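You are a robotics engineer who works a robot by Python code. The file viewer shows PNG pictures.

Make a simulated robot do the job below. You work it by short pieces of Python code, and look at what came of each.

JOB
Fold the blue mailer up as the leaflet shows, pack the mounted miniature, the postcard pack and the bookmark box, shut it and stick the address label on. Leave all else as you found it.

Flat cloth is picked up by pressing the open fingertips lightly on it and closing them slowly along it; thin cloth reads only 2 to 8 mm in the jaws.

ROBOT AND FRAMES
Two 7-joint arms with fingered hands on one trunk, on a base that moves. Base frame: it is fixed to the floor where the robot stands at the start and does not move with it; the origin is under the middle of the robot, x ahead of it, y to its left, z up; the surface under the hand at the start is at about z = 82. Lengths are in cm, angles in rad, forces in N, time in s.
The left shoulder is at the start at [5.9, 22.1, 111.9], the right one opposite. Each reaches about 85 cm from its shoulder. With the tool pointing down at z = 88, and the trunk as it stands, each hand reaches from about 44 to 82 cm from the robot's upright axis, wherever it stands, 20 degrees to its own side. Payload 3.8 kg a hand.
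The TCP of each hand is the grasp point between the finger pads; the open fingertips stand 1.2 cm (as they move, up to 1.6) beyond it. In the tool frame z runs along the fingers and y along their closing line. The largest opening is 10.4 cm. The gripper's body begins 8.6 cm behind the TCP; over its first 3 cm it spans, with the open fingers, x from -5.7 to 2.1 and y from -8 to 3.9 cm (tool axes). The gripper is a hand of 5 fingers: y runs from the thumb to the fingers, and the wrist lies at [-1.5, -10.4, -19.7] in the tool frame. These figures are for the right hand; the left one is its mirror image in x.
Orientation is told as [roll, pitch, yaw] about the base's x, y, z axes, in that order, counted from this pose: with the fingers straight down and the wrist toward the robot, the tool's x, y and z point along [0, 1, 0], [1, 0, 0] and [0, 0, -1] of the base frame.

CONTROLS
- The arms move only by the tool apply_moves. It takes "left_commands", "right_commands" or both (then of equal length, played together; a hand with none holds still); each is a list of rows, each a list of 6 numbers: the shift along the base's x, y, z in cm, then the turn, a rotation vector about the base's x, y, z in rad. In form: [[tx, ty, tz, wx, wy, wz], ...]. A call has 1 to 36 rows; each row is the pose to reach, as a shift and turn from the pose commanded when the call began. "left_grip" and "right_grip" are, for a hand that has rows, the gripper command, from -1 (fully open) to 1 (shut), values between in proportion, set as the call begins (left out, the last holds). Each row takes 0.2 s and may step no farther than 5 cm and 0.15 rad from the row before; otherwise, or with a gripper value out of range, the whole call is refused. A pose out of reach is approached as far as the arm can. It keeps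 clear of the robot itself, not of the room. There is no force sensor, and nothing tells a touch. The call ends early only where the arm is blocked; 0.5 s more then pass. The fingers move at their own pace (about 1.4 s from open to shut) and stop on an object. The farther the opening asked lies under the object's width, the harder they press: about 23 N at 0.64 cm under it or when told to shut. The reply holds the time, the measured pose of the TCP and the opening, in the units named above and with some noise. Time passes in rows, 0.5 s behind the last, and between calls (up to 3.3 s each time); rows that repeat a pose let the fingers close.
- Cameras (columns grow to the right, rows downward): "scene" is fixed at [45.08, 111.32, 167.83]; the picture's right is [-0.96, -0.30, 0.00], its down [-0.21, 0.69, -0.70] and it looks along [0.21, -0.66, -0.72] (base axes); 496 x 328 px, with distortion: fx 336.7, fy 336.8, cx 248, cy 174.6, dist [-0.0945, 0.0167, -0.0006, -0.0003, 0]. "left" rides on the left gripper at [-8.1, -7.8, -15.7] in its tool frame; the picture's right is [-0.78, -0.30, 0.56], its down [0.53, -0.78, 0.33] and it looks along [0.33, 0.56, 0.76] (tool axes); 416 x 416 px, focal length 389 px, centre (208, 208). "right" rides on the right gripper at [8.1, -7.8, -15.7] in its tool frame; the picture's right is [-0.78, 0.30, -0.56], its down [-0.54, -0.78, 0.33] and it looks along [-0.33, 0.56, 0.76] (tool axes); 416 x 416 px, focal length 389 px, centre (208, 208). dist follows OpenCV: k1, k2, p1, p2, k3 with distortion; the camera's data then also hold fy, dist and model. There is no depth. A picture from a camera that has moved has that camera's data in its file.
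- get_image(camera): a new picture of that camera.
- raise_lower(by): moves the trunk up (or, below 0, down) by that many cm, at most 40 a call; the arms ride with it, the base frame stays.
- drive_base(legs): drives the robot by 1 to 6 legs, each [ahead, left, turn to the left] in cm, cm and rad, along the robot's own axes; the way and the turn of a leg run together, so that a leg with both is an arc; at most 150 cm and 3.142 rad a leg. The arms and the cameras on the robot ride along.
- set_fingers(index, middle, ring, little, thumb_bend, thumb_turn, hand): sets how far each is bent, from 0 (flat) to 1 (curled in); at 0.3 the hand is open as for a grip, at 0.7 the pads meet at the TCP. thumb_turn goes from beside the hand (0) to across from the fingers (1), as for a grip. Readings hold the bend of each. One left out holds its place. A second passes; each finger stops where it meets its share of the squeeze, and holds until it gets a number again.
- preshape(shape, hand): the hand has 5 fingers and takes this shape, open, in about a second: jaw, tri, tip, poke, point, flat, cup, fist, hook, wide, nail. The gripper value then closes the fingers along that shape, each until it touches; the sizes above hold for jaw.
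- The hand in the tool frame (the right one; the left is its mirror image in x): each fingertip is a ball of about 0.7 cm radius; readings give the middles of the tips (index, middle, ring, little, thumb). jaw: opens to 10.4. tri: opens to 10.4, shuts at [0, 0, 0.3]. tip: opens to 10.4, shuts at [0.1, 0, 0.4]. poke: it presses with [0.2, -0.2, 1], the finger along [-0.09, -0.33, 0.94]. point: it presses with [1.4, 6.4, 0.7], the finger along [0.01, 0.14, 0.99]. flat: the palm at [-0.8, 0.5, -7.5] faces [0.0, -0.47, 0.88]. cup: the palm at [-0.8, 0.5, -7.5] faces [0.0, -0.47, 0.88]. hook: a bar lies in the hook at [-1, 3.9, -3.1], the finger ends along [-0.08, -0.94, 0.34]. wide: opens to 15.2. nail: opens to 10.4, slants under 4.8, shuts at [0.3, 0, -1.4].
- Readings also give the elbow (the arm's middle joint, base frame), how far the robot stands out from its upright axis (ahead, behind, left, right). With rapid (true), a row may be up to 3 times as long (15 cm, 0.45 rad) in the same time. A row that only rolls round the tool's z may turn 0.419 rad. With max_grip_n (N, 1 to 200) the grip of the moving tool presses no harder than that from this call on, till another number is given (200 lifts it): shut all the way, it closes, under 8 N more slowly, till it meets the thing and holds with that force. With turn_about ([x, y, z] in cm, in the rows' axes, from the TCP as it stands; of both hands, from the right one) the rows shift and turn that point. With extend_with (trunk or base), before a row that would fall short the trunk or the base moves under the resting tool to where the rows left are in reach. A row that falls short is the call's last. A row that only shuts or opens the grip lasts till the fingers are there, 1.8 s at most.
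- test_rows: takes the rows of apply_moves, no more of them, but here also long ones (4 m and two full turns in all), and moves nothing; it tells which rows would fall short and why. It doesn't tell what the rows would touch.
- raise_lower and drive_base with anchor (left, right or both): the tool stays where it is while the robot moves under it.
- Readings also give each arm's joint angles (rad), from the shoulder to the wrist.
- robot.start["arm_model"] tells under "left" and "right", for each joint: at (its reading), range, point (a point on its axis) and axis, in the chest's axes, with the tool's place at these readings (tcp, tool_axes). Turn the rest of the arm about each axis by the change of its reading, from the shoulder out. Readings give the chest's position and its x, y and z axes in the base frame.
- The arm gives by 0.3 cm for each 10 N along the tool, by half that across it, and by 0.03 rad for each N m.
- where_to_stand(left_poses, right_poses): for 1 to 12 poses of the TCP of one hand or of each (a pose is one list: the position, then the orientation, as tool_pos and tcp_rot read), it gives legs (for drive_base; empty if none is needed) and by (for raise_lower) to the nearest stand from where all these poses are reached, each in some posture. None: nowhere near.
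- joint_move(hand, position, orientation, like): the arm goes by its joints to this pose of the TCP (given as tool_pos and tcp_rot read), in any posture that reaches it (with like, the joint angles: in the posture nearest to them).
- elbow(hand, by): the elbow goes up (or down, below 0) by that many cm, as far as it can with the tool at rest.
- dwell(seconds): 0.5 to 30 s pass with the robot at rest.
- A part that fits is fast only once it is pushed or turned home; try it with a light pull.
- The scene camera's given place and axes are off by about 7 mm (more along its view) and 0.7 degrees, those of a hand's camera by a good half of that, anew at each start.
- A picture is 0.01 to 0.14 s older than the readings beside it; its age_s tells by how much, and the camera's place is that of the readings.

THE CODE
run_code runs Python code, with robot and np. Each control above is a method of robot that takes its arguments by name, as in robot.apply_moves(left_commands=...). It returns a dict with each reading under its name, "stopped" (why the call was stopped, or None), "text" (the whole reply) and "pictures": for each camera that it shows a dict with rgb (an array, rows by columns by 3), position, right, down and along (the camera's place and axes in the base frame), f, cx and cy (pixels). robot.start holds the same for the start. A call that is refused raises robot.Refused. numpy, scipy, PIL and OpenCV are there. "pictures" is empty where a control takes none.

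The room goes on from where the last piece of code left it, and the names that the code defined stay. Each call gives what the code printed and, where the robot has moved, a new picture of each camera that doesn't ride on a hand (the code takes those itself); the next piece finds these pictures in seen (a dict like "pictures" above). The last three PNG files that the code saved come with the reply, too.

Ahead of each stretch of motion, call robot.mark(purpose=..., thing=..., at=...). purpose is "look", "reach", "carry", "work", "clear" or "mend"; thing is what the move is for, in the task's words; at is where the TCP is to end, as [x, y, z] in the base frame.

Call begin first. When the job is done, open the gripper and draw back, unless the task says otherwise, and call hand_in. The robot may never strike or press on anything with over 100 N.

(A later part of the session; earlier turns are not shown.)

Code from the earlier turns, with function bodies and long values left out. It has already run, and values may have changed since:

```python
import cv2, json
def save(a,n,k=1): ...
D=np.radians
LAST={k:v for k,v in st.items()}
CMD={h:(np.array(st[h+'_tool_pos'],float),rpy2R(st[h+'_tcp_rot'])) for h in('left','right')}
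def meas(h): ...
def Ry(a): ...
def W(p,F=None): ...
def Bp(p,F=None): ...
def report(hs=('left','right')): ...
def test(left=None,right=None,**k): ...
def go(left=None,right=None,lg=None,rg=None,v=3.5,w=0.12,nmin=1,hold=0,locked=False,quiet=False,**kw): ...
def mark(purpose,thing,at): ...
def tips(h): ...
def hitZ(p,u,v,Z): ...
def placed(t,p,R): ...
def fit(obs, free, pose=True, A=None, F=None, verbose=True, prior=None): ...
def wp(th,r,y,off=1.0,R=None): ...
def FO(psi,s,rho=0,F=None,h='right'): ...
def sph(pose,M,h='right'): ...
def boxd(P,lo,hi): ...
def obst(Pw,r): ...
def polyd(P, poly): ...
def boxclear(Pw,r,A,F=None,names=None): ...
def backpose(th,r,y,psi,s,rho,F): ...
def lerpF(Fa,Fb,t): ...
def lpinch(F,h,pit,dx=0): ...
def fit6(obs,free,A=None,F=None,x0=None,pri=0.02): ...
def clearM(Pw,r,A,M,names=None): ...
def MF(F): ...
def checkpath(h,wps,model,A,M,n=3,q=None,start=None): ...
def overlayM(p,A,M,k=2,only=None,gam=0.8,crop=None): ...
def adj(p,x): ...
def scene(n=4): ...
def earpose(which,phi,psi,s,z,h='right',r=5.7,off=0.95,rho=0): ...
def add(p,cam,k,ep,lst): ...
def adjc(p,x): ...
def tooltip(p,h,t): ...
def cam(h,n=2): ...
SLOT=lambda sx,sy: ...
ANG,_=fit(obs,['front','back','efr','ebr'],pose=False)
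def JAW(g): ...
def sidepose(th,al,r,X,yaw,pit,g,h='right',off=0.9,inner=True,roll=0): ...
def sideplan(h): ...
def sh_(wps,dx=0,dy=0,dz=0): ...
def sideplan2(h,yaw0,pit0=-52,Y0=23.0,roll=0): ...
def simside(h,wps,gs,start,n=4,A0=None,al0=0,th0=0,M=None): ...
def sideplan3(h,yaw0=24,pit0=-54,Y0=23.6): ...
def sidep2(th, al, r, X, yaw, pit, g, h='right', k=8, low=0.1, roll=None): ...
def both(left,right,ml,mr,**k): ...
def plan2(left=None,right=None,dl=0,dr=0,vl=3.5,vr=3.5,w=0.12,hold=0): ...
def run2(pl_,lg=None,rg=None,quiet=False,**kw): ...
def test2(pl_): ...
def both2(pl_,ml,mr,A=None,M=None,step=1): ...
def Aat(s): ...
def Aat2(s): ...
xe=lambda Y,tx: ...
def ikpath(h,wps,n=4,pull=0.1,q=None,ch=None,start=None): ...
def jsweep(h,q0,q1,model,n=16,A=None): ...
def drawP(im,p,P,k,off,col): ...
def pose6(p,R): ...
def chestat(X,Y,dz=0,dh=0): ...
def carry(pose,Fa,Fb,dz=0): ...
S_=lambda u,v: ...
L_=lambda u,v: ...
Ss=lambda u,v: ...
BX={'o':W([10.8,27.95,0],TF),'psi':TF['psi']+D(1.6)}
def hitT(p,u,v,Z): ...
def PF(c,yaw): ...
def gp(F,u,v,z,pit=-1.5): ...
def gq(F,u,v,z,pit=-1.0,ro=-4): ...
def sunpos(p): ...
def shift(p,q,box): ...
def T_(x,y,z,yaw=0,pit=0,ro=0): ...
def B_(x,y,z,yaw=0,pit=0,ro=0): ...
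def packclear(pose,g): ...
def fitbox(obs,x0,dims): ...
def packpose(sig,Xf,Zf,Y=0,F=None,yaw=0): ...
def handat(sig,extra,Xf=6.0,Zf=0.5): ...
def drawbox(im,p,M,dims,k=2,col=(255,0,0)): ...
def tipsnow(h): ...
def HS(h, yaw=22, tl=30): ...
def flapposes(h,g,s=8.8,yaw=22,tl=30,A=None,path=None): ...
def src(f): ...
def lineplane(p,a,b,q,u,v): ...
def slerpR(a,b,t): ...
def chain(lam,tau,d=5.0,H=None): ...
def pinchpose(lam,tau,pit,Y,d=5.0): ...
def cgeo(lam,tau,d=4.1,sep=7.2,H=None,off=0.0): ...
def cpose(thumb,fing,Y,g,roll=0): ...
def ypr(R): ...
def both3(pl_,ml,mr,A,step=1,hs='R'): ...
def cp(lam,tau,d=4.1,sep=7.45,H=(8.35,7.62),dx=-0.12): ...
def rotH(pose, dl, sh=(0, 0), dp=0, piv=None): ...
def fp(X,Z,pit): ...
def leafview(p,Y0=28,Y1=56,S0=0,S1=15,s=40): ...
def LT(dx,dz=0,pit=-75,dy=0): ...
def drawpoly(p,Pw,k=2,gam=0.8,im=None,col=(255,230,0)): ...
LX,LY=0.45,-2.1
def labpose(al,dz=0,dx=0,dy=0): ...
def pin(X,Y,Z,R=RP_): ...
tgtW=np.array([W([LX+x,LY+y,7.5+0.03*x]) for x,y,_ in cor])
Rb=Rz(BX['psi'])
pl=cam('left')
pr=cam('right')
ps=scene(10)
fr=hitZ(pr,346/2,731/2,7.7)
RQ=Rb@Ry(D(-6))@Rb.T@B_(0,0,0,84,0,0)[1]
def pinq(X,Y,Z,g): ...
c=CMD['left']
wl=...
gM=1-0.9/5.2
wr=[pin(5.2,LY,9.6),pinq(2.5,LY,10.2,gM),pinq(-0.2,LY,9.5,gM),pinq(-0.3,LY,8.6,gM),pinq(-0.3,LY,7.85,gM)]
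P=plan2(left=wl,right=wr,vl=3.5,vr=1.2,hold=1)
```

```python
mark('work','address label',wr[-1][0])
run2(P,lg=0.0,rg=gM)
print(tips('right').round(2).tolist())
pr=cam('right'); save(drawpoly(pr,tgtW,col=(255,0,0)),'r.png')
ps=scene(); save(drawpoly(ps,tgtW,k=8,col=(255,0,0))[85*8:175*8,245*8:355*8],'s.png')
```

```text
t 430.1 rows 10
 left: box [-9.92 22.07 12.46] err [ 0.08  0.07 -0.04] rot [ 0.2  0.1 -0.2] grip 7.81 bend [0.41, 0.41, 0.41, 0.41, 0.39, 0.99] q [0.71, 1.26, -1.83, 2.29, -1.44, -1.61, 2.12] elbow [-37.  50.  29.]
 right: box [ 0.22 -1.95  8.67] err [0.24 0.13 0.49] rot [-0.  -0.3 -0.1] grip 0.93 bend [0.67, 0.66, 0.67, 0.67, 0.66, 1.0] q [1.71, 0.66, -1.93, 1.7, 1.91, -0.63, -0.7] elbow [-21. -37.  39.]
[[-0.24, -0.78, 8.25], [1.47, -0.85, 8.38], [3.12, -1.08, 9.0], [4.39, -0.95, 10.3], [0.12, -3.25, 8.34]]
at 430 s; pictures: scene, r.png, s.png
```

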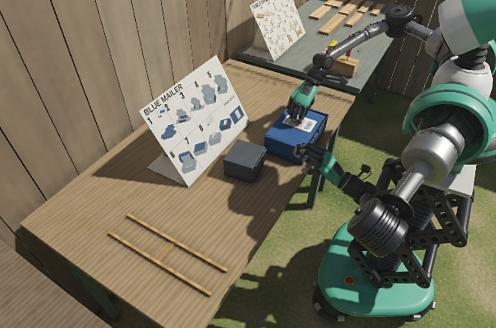

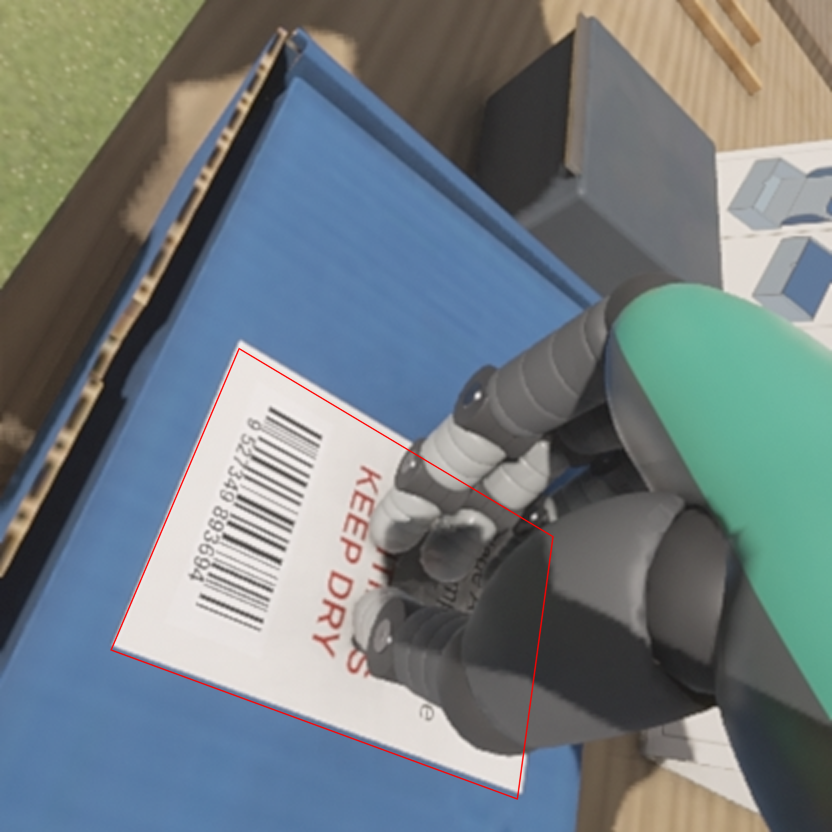

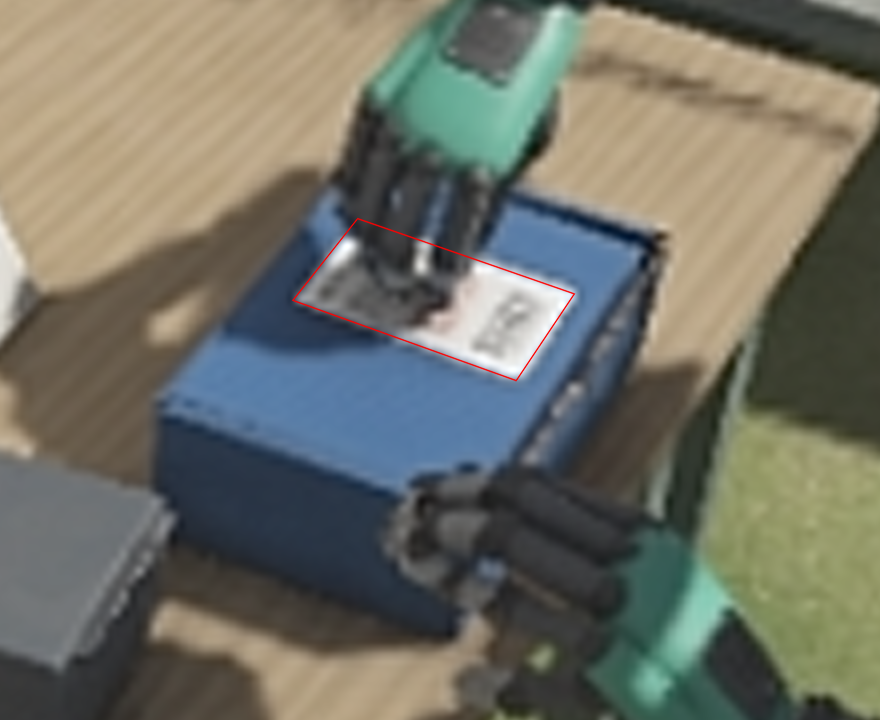

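```python
pr0=cam('right',3);ps0=scene(8)
gS=1-4.2/5.2
go(right=[CMD['right']],rg=gS,quiet=True); report(['right'])
print(tips('right').round(2).tolist())
pr=cam('right',3); save(drawpoly(pr,tgtW,col=(255,0,0)),'r.png')
ps=scene(8); print(shift(ps0,ps,(296,118,325,140)))
print([hitZ(p,u/2,v/2,7.4).round(2) for p,u,v in ((pr0,240,340),(pr0,110,647))])
```

```text
right: box [ 0.19 -1.94  8.55] err [0.21 0.14 0.37] rot [ 0.2 -0.1  0.1] grip 3.4 bend [0.6, 0.59, 0.56, 0.56, 0.6, 1.0] q [1.71, 0.66, -1.93, 1.7, 1.91, -0.63, -0.7] elbow [-20. -37.  39.]
[[-0.14, 0.3, 8.32], [1.49, 0.22, 8.55], [3.18, 0.39, 8.9], [4.52, 0.39, 10.25], [-0.07, -3.18, 8.7]]
[-1.34  1.61]
[array([-5.35,  1.88,  7.4 ]), array([-5.33, -5.87,  7.4 ])]
at 432 s; pictures: scene, r.png
```

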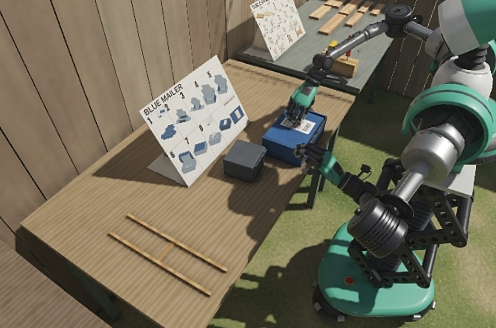

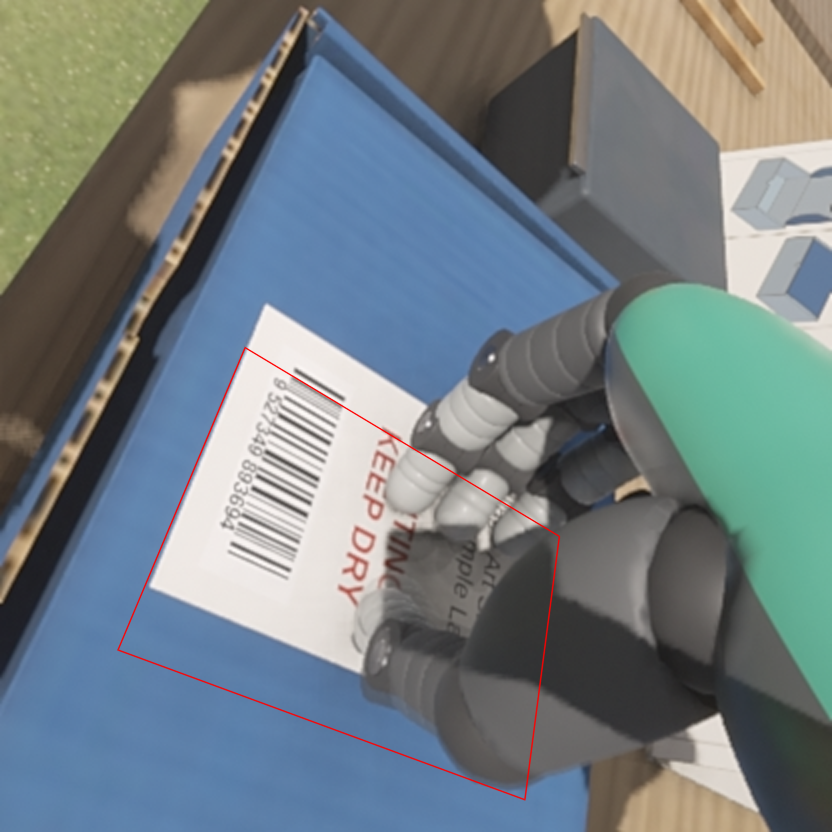

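```python
f=lambda p,u,v,Z:hitZ(p,u/2,v/2,Z)
a0=[f(pr0,240,340,7.4),f(pr0,110,647,7.4),f(pr0,97,383,7.45),f(pr0,283,31,7.45),f(pr0,296,78,7.35)]
a1=[f(pr,266,303,7.4),f(pr,151,587,7.4),f(pr,134,340,7.45),f(pr,305,11,7.45),f(pr,317,56,7.35)]
for n,x,y in zip(('label NL','label NR','notch','front corner','lid corner'),a0,a1): print(n,x.round(2),y.round(2),(y-x).round(2))
pr=cam('right',3); save(drawpoly(pr,tgtW,col=(255,0,0)),'r.png')
print(tipsnow('right'))
```

```text
label NL [-5.35  1.88  7.4 ] [-5.23  3.14  7.4 ] [0.12 1.27 0.  ]
label NR [-5.33 -5.87  7.4 ] [-5.16 -4.56  7.4 ] [0.17 1.31 0.  ]
notch [-7.84 -1.03  7.45] [-7.68  0.23  7.45] [0.17 1.26 0.  ]
front corner [-7.86 12.1   7.45] [-7.66 13.35  7.45] [0.19 1.25 0.  ]
lid corner [-6.89 10.95  7.35] [-6.73 12.19  7.35] [ 0.16  1.24 -0.  ]
[[-0.2  0.3  7.8]
 [ 1.5  0.5  7.8]
 [ 3.2  0.4  8.4]
 [ 4.5  0.4  9.8]
 [-0.2 -4.5  7.9]]
at 432 s; pictures: scene, r.png
```

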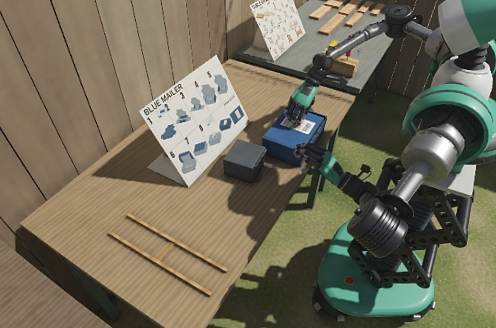

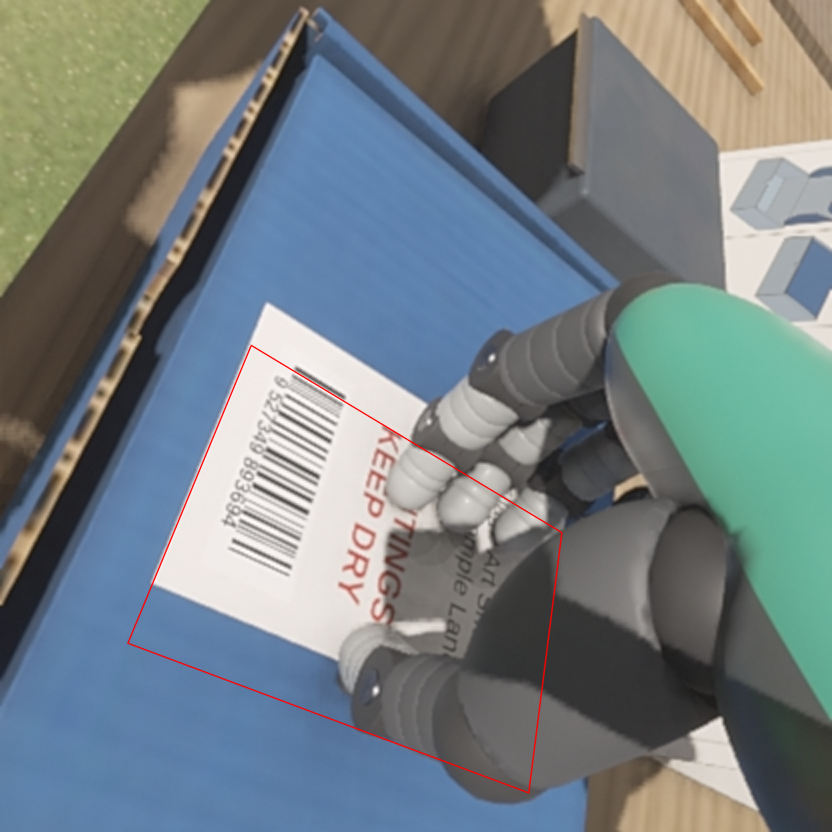

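```python
Yc=-0.75
wr=[pinq(-0.4,-1.9,9.5,gS),pinq(-2.5,-1.2,10.0,gS),pinq(-4.2,Yc,9.3,gS),pinq(-4.25,Yc,8.5,gS),pinq(-4.25,Yc,7.75,gS)]
P=plan2(right=wr,vr=1.2,hold=1)
if test2(P):
    mark('work','address label',wr[-1][0])
    run2(P)
print(tips('right').round(2).tolist())
pr=cam('right',3); save(pr['rgb'],'r.png',2)
wback=[pinq(-4.3,Yc-0.3,11,gS),pinq(-4.5,-7,17,gS),pinq(-4,-18,20,gS)]
ikpath('right',wback); test(right=wback)
```

```text
9 rows: every row is in reach
right 
t 434.4 rows 9
 left: box [-9.95 22.14 12.51] err [0.05 0.14 0.01] rot [ 0.2 -0.1 -0.3] grip 7.81 bend [0.41, 0.41, 0.41, 0.41, 0.39, 0.99] q [0.72, 1.26, -1.83, 2.29, -1.44, -1.61, 2.12] elbow [-37.  50.  29.]
 right: box [-3.77 -0.71  8.57] err [0.2  0.01 0.48] rot [-0.2 -0.1 -0.1] grip 4.34 bend [0.54, 0.54, 0.54, 0.54, 0.53, 1.0] q [1.77, 0.68, -2.0, 1.86, 1.78, -0.56, -0.51] elbow [-21. -38.  40.]
[[-4.07, 2.11, 8.11], [-2.31, 2.02, 8.32], [-0.69, 1.88, 8.89], [0.59, 1.93, 10.25], [-4.1, -3.73, 8.21]]
0 0.0 0.65 [ 1.6   0.72 -1.82  1.86  1.65 -0.67 -0.48] [-10. -11.  36.]
1 0.0 0.62 [ 1.36  0.76 -1.45  1.89  1.52 -0.92 -0.47] [-11. -12.  32.]
2 0.0 0.54 [ 1.31  0.91 -1.22  1.97  1.65 -1.1  -0.56] [-14. -16.  33.]
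3 0.0 0.59 [ 1.24  1.15 -1.04  1.92  1.86 -1.23 -0.84] [-20. -20.  34.]
8 rows: every row is in reach
right fingertips at the last pose, as now bent (base frame): [[48.5, -5.8, 102.0], [50.1, -6.3, 102.2], [51.7, -6.7, 102.8], [53.0, -6.9, 104.1], [47.3, -11.5, 102.1]]
at 434 s; pictures: scene, r.png
```

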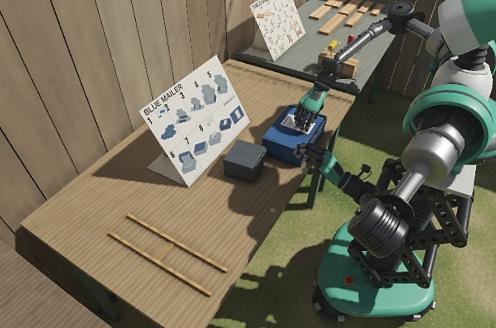

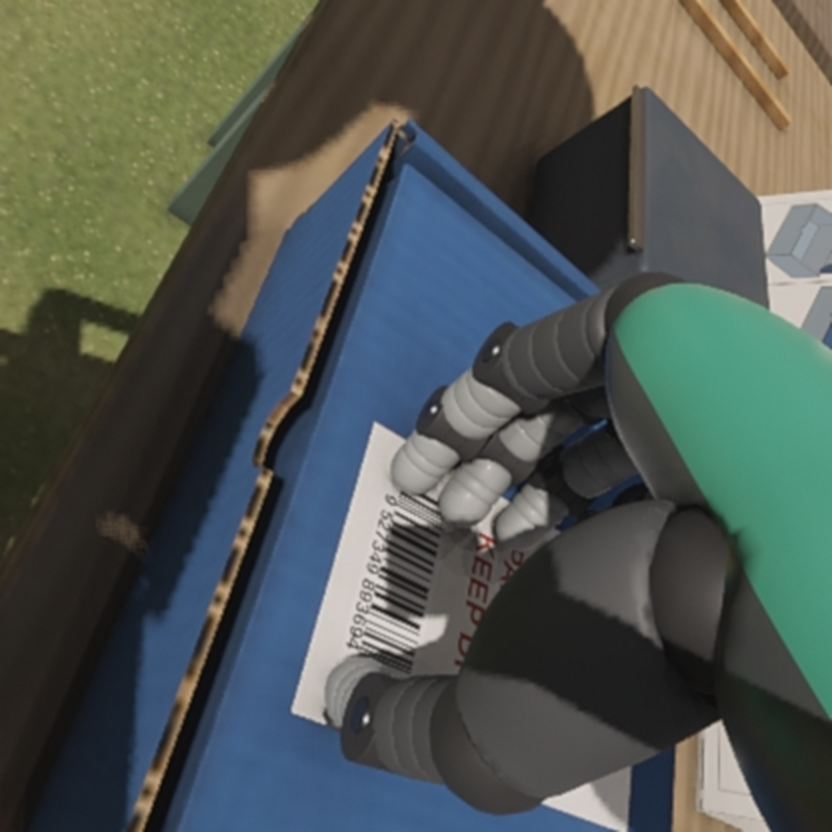

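```python
wback=[pinq(-4.5,-8,17,gS),pinq(-4,-19,20,gS)]
mark('clear','address label',wback[-1][0])
go(right=[pinq(-4.3,Yc-0.2,11.5,gS)],v=2.0,quiet=True)
go(right=wback,rg=-1,v=3.3)
pr=cam('right',3); save(pr['rgb'],'r.png',2)
ps=scene(8); save(ps['rgb'],'s.png',3)
save(cv2.resize(ps['rgb'][90:185,215:345].astype('u1'),None,fx=8,fy=8,interpolation=cv2.INTER_CUBIC),'z.png')
```

```text
t 437.1 rows 8
 left: box [-9.92 22.05 12.4 ] err [ 0.08  0.05 -0.1 ] rot [ 0.2  0.1 -0.3] grip 7.81 bend [0.41, 0.41, 0.41, 0.41, 0.39, 0.99] q [0.7, 1.24, -1.84, 2.26, -1.44, -1.62, 2.13] elbow [-37.  50.  29.]
 right: box [ -3.71 -18.97  20.26] err [ 0.01 -0.   -0.08] rot [-0.1 -0.1  0. ] grip 9.75 bend [0.3, 0.3, 0.3, 0.3, 0.34, 0.97] q [1.84, 1.2, -1.77, 1.91, 2.09, -1.02, -0.97] elbow [-33. -48.  41.]
at 438 s; pictures: scene, r.png, s.png, z.png
```

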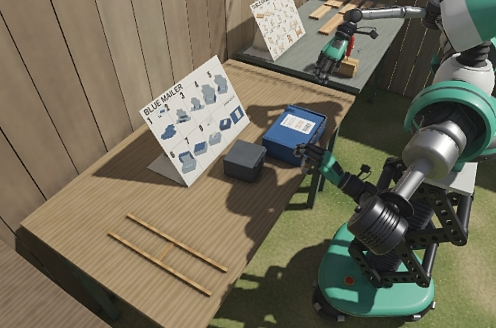

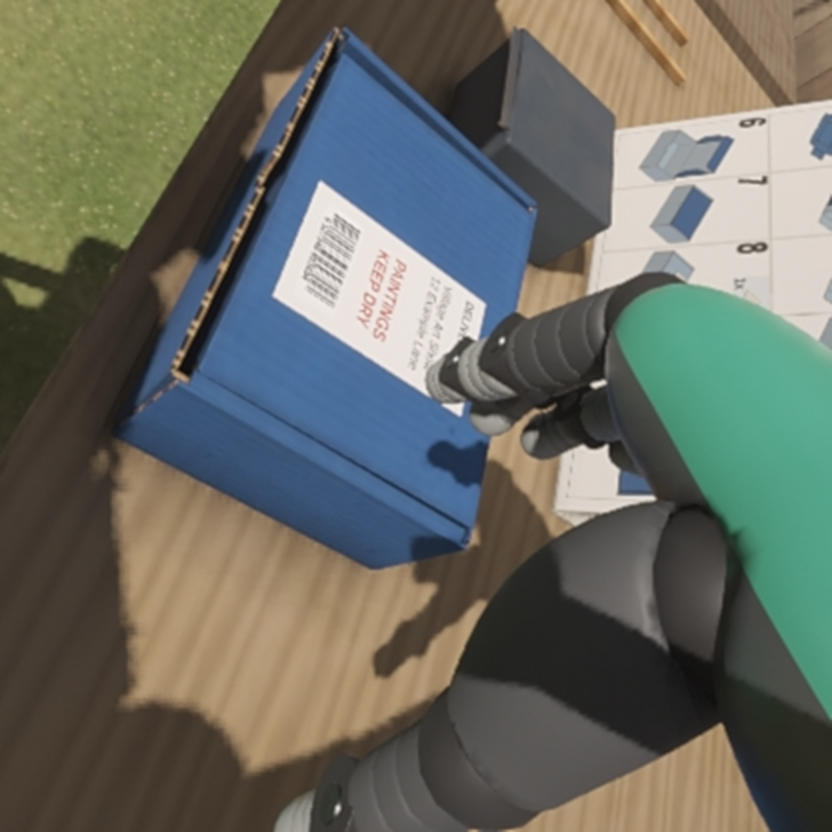

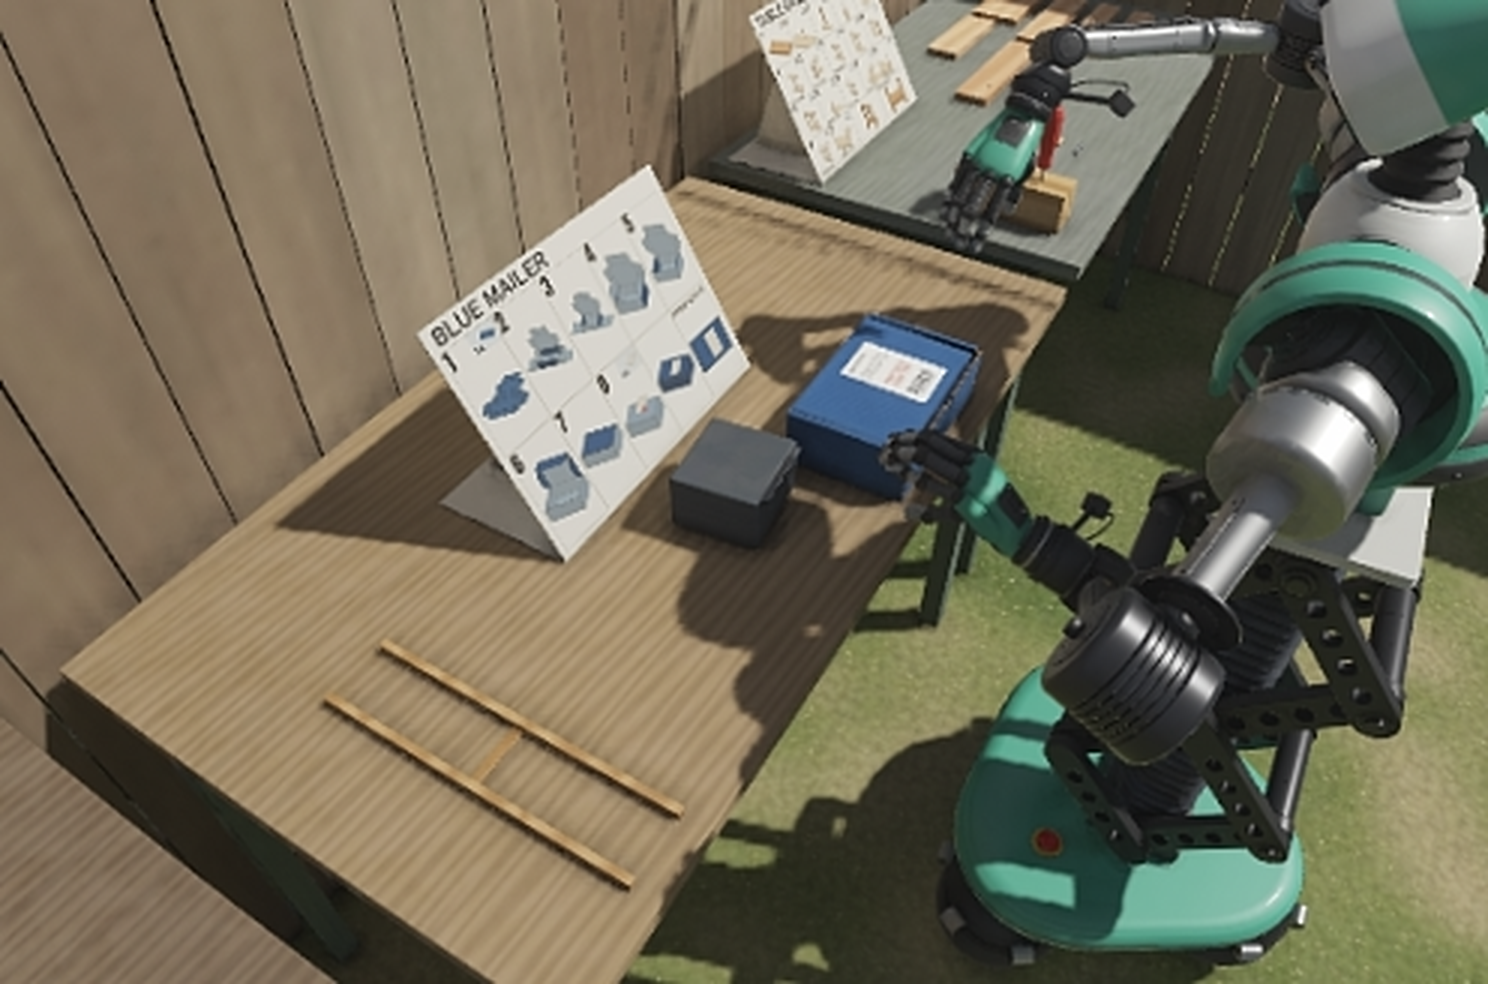

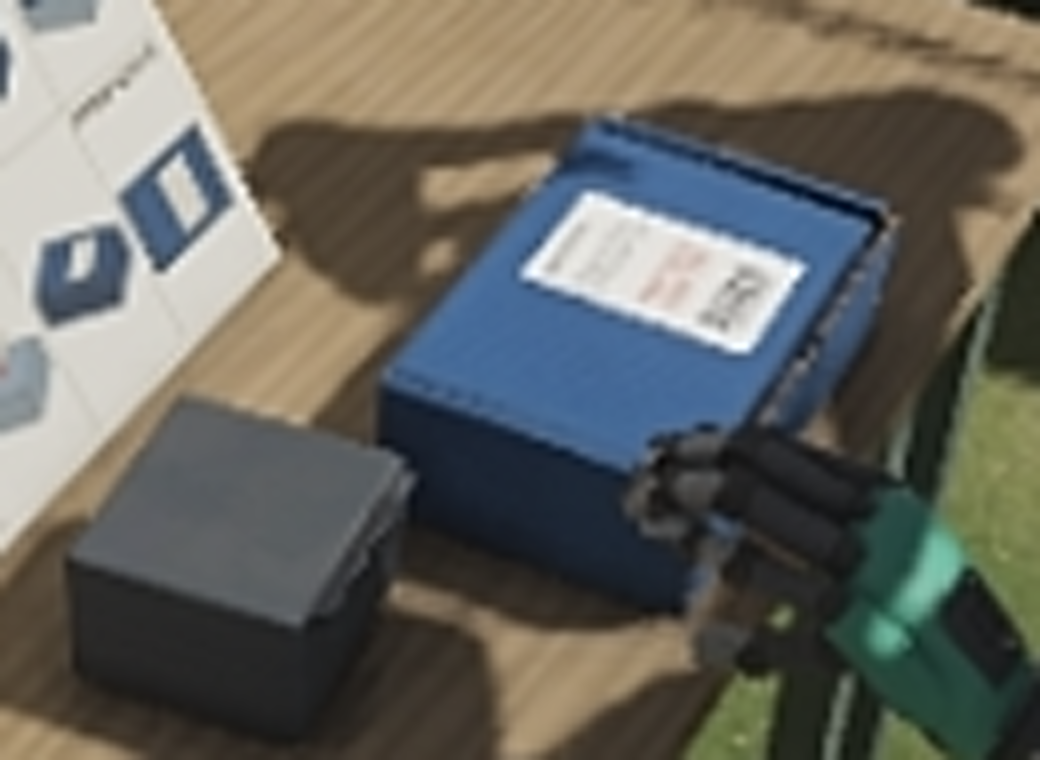

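```python
s0=robot.start['pictures']['scene']
save(np.vstack([cv2.resize(x['rgb'].astype('u1'),None,fx=2.5,fy=2.5,interpolation=cv2.INTER_CUBIC) for x in (s0,ps)]),'cmp.png')
for n,b in (('slats',(102,208,160,250)),('stand',(218,150,250,186)),('leaflet',(140,60,225,150)),('easel leaflet',(250,0,306,58))): print(n,shift(s0,ps,b))
B2=dict(BX,o=W([0.17,1.26,0]))
for h,g in (('left',-0.5),('right',-1)):
    Pw,rr=sph(meas(h),JAW(g),h);PB=np.array([Bp(p,B2) for p in Pw]);print(h,'clear of mailer by',(boxd(PB,[-8.2,-12.3,0],[8.5,12.3,8])-rr).min().round(1),obst(Pw,rr))
print('label corners',[ (hitZ(pr,u/2,v/2,Z)-[0.35,1.3,0]).round(1).tolist() for u,v,Z in ((319,181,7.4),(273,295,7.4),(486,305,7.7),(461,416,7.7))])
```

```text
slats [ -2.05 -21.08]
stand [ 0.19 -0.06]
leaflet [ 0. -0.]
easel leaflet [ 0.   -0.01]
left clear of mailer by 8.3 {'block': 72.9, 'driver': 76.6, 'hammer': 78.7, 'stand': 11.1, 'leaflet': 31.3}
right clear of mailer by 11.4 {'block': 34.7, 'driver': 30.8, 'hammer': 34.8, 'stand': 31.7, 'leaflet': 93.8}
label corners [[-5.7, 1.8, 7.4], [-5.6, -5.7, 7.4], [5.9, 1.9, 7.7], [5.9, -5.6, 7.7]]
at 438 s; pictures: cmp.png
```

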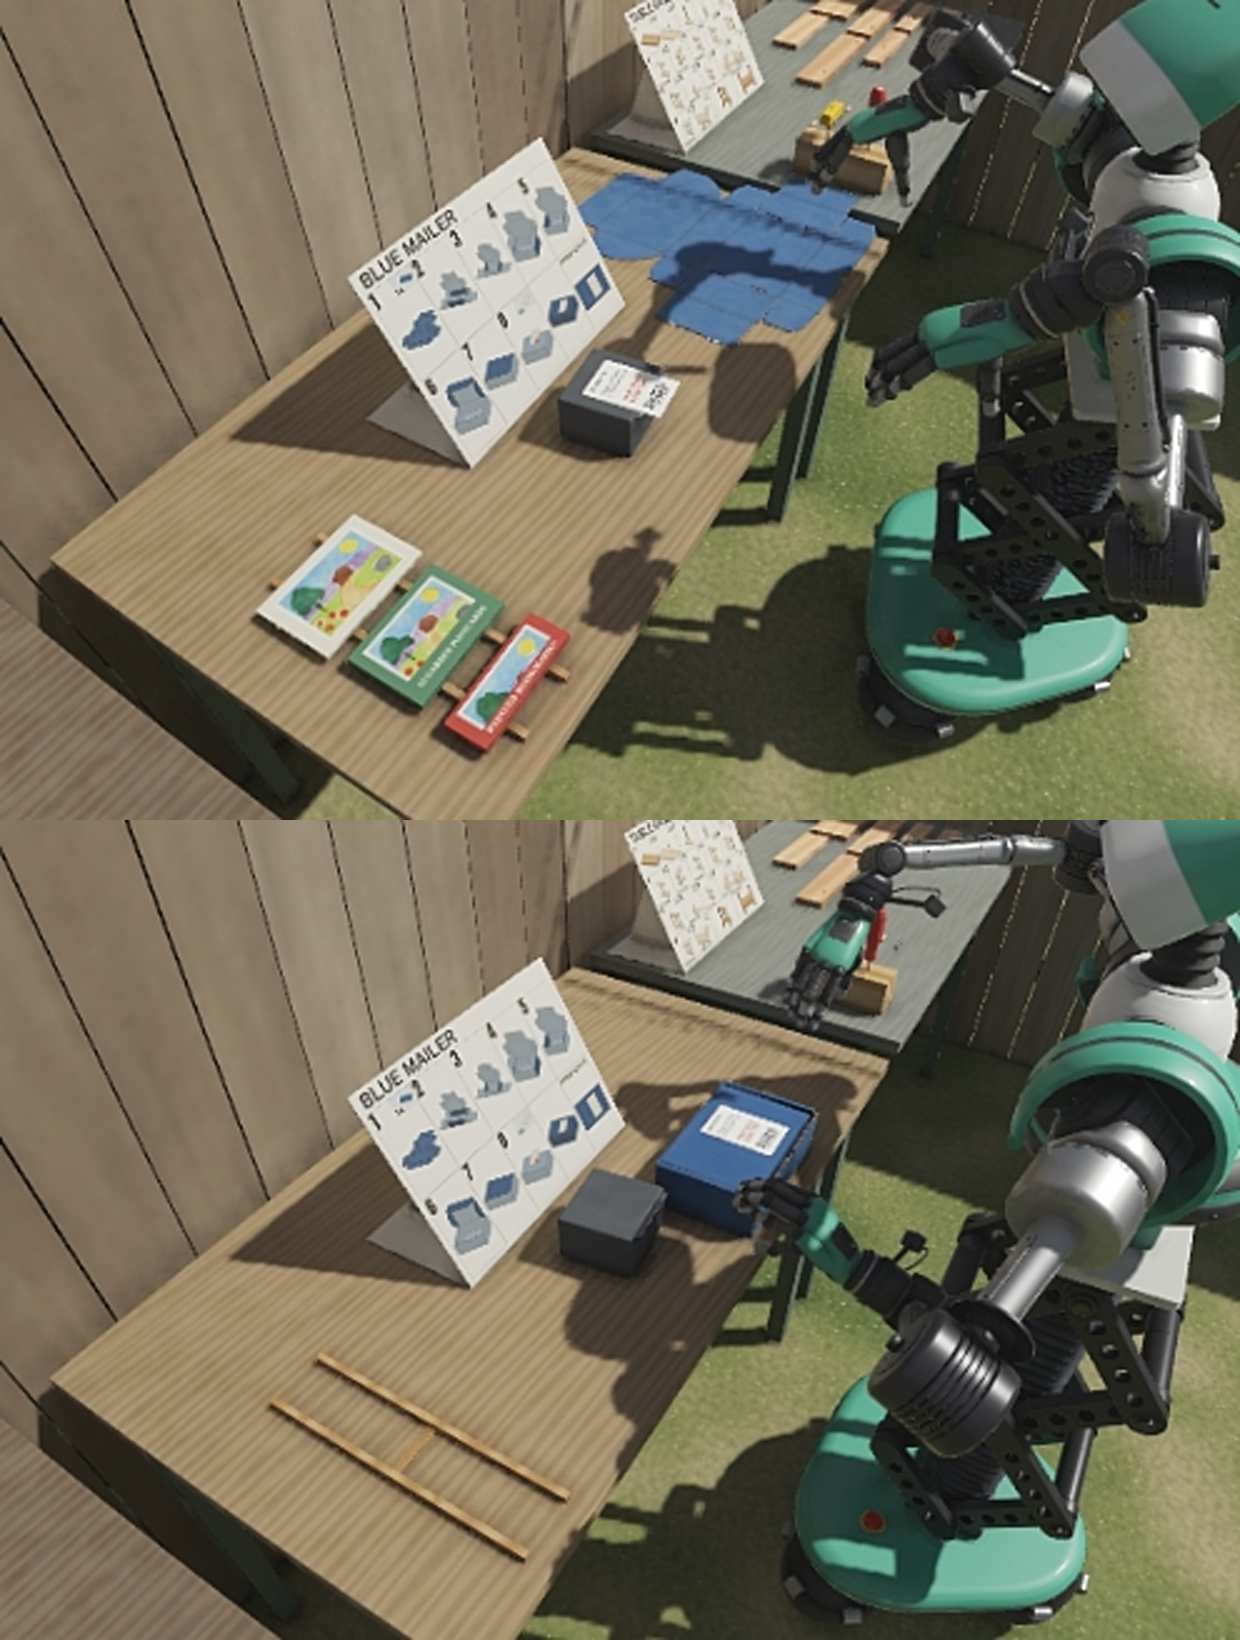

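```python
w=[B_(-11.5,30,13,0,-70,0)]
if test(left=w,v=3.0):
    mark('clear','mailer',w[-1][0])
    go(left=w,lg=-1,v=3.0)
ps2=scene(8); print(shift(ps,ps2,(278,100,330,138)))
save(cv2.resize(ps2['rgb'][90:200,210:350].astype('u1'),None,fx=7,fy=7,interpolation=cv2.INTER_CUBIC),'z.png')
pr=cam('right',3); save(pr['rgb'],'r.png',2)
```

```text
4 rows: every row is in reach
left fingertips at the last pose, as now bent (base frame): [[52.6, 39.1, 99.1], [53.0, 40.7, 99.2], [53.0, 42.4, 99.5], [52.1, 44.1, 100.0], [49.6, 40.3, 90.7]]
t 441.1 rows 4
 left: box [-11.4   29.94  13.06] err [ 0.1  -0.06  0.06] rot [ 0.3  0.2 -0.2] grip 15.19 bend [0.15, 0.16, 0.13, 0.01, 0.0, 1.0] q [0.68, 1.5, -1.84, 2.26, -1.52, -1.57, 2.38] elbow [-41.  52.  35.]
 right: box [ -3.71 -18.95  20.25] err [ 0.01  0.02 -0.09] rot [-0.1 -0.1  0. ] grip 9.75 bend [0.3, 0.3, 0.3, 0.3, 0.34, 0.97] q [1.84, 1.2, -1.77, 1.91, 2.08, -1.02, -0.97] elbow [-33. -47.  41.]
[-0.02  0.02]
at 442 s; pictures: scene, z.png, r.png
```

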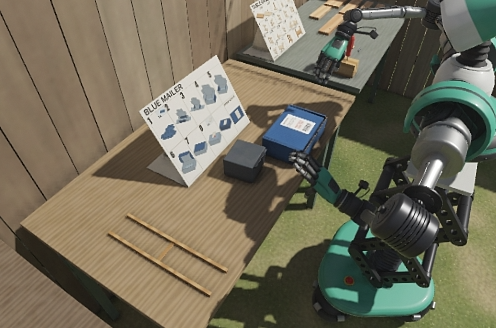

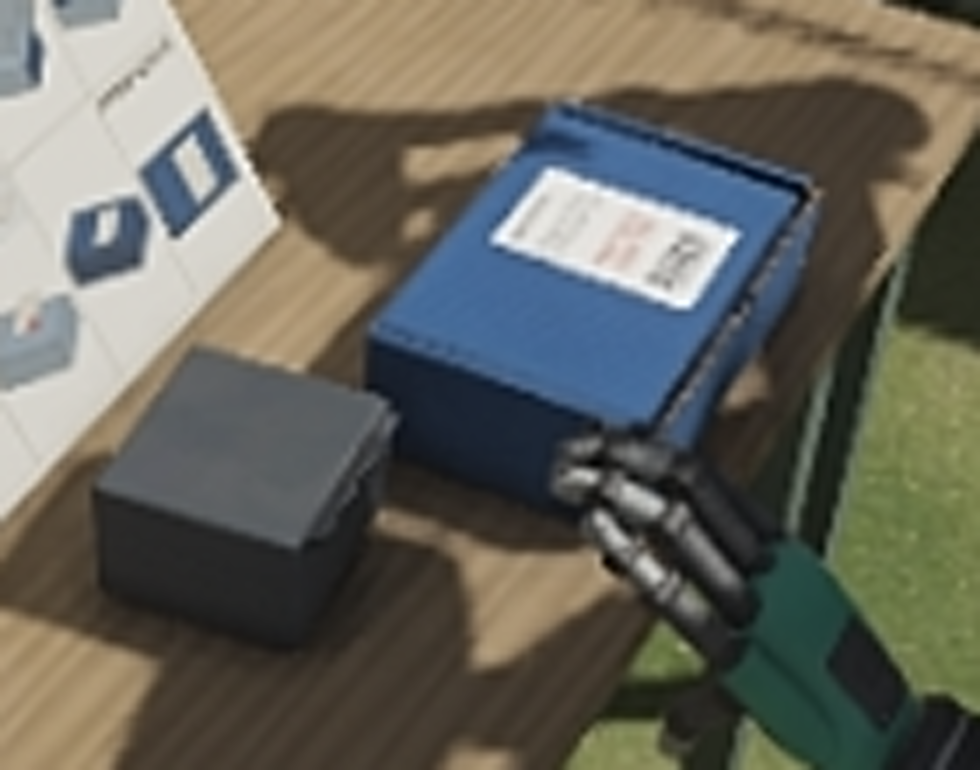

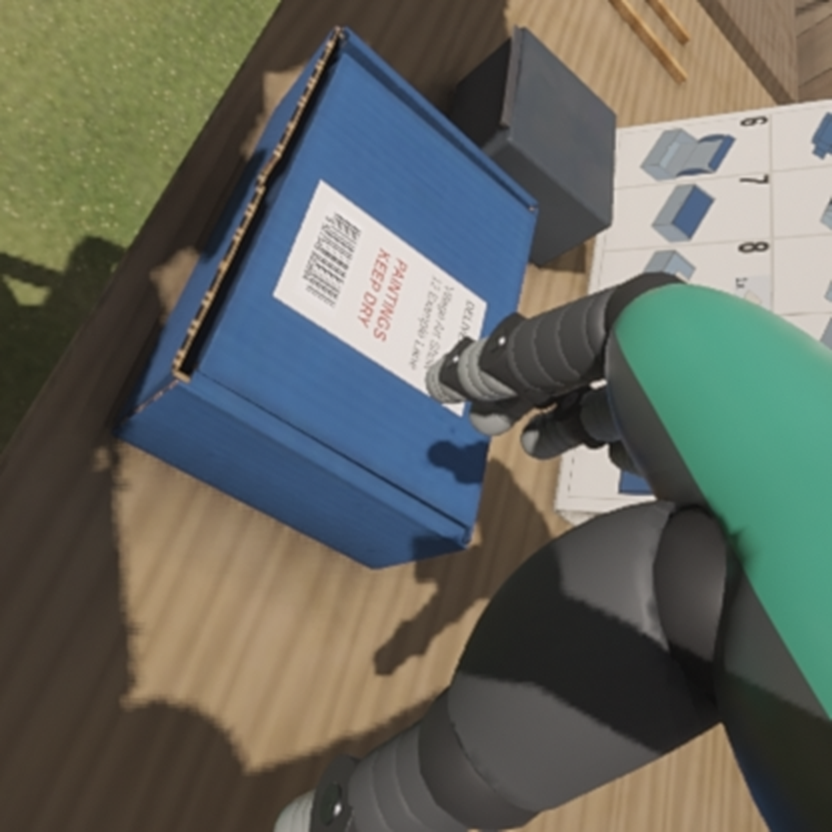

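Request:
hand_in()

```text
Handed in.
```

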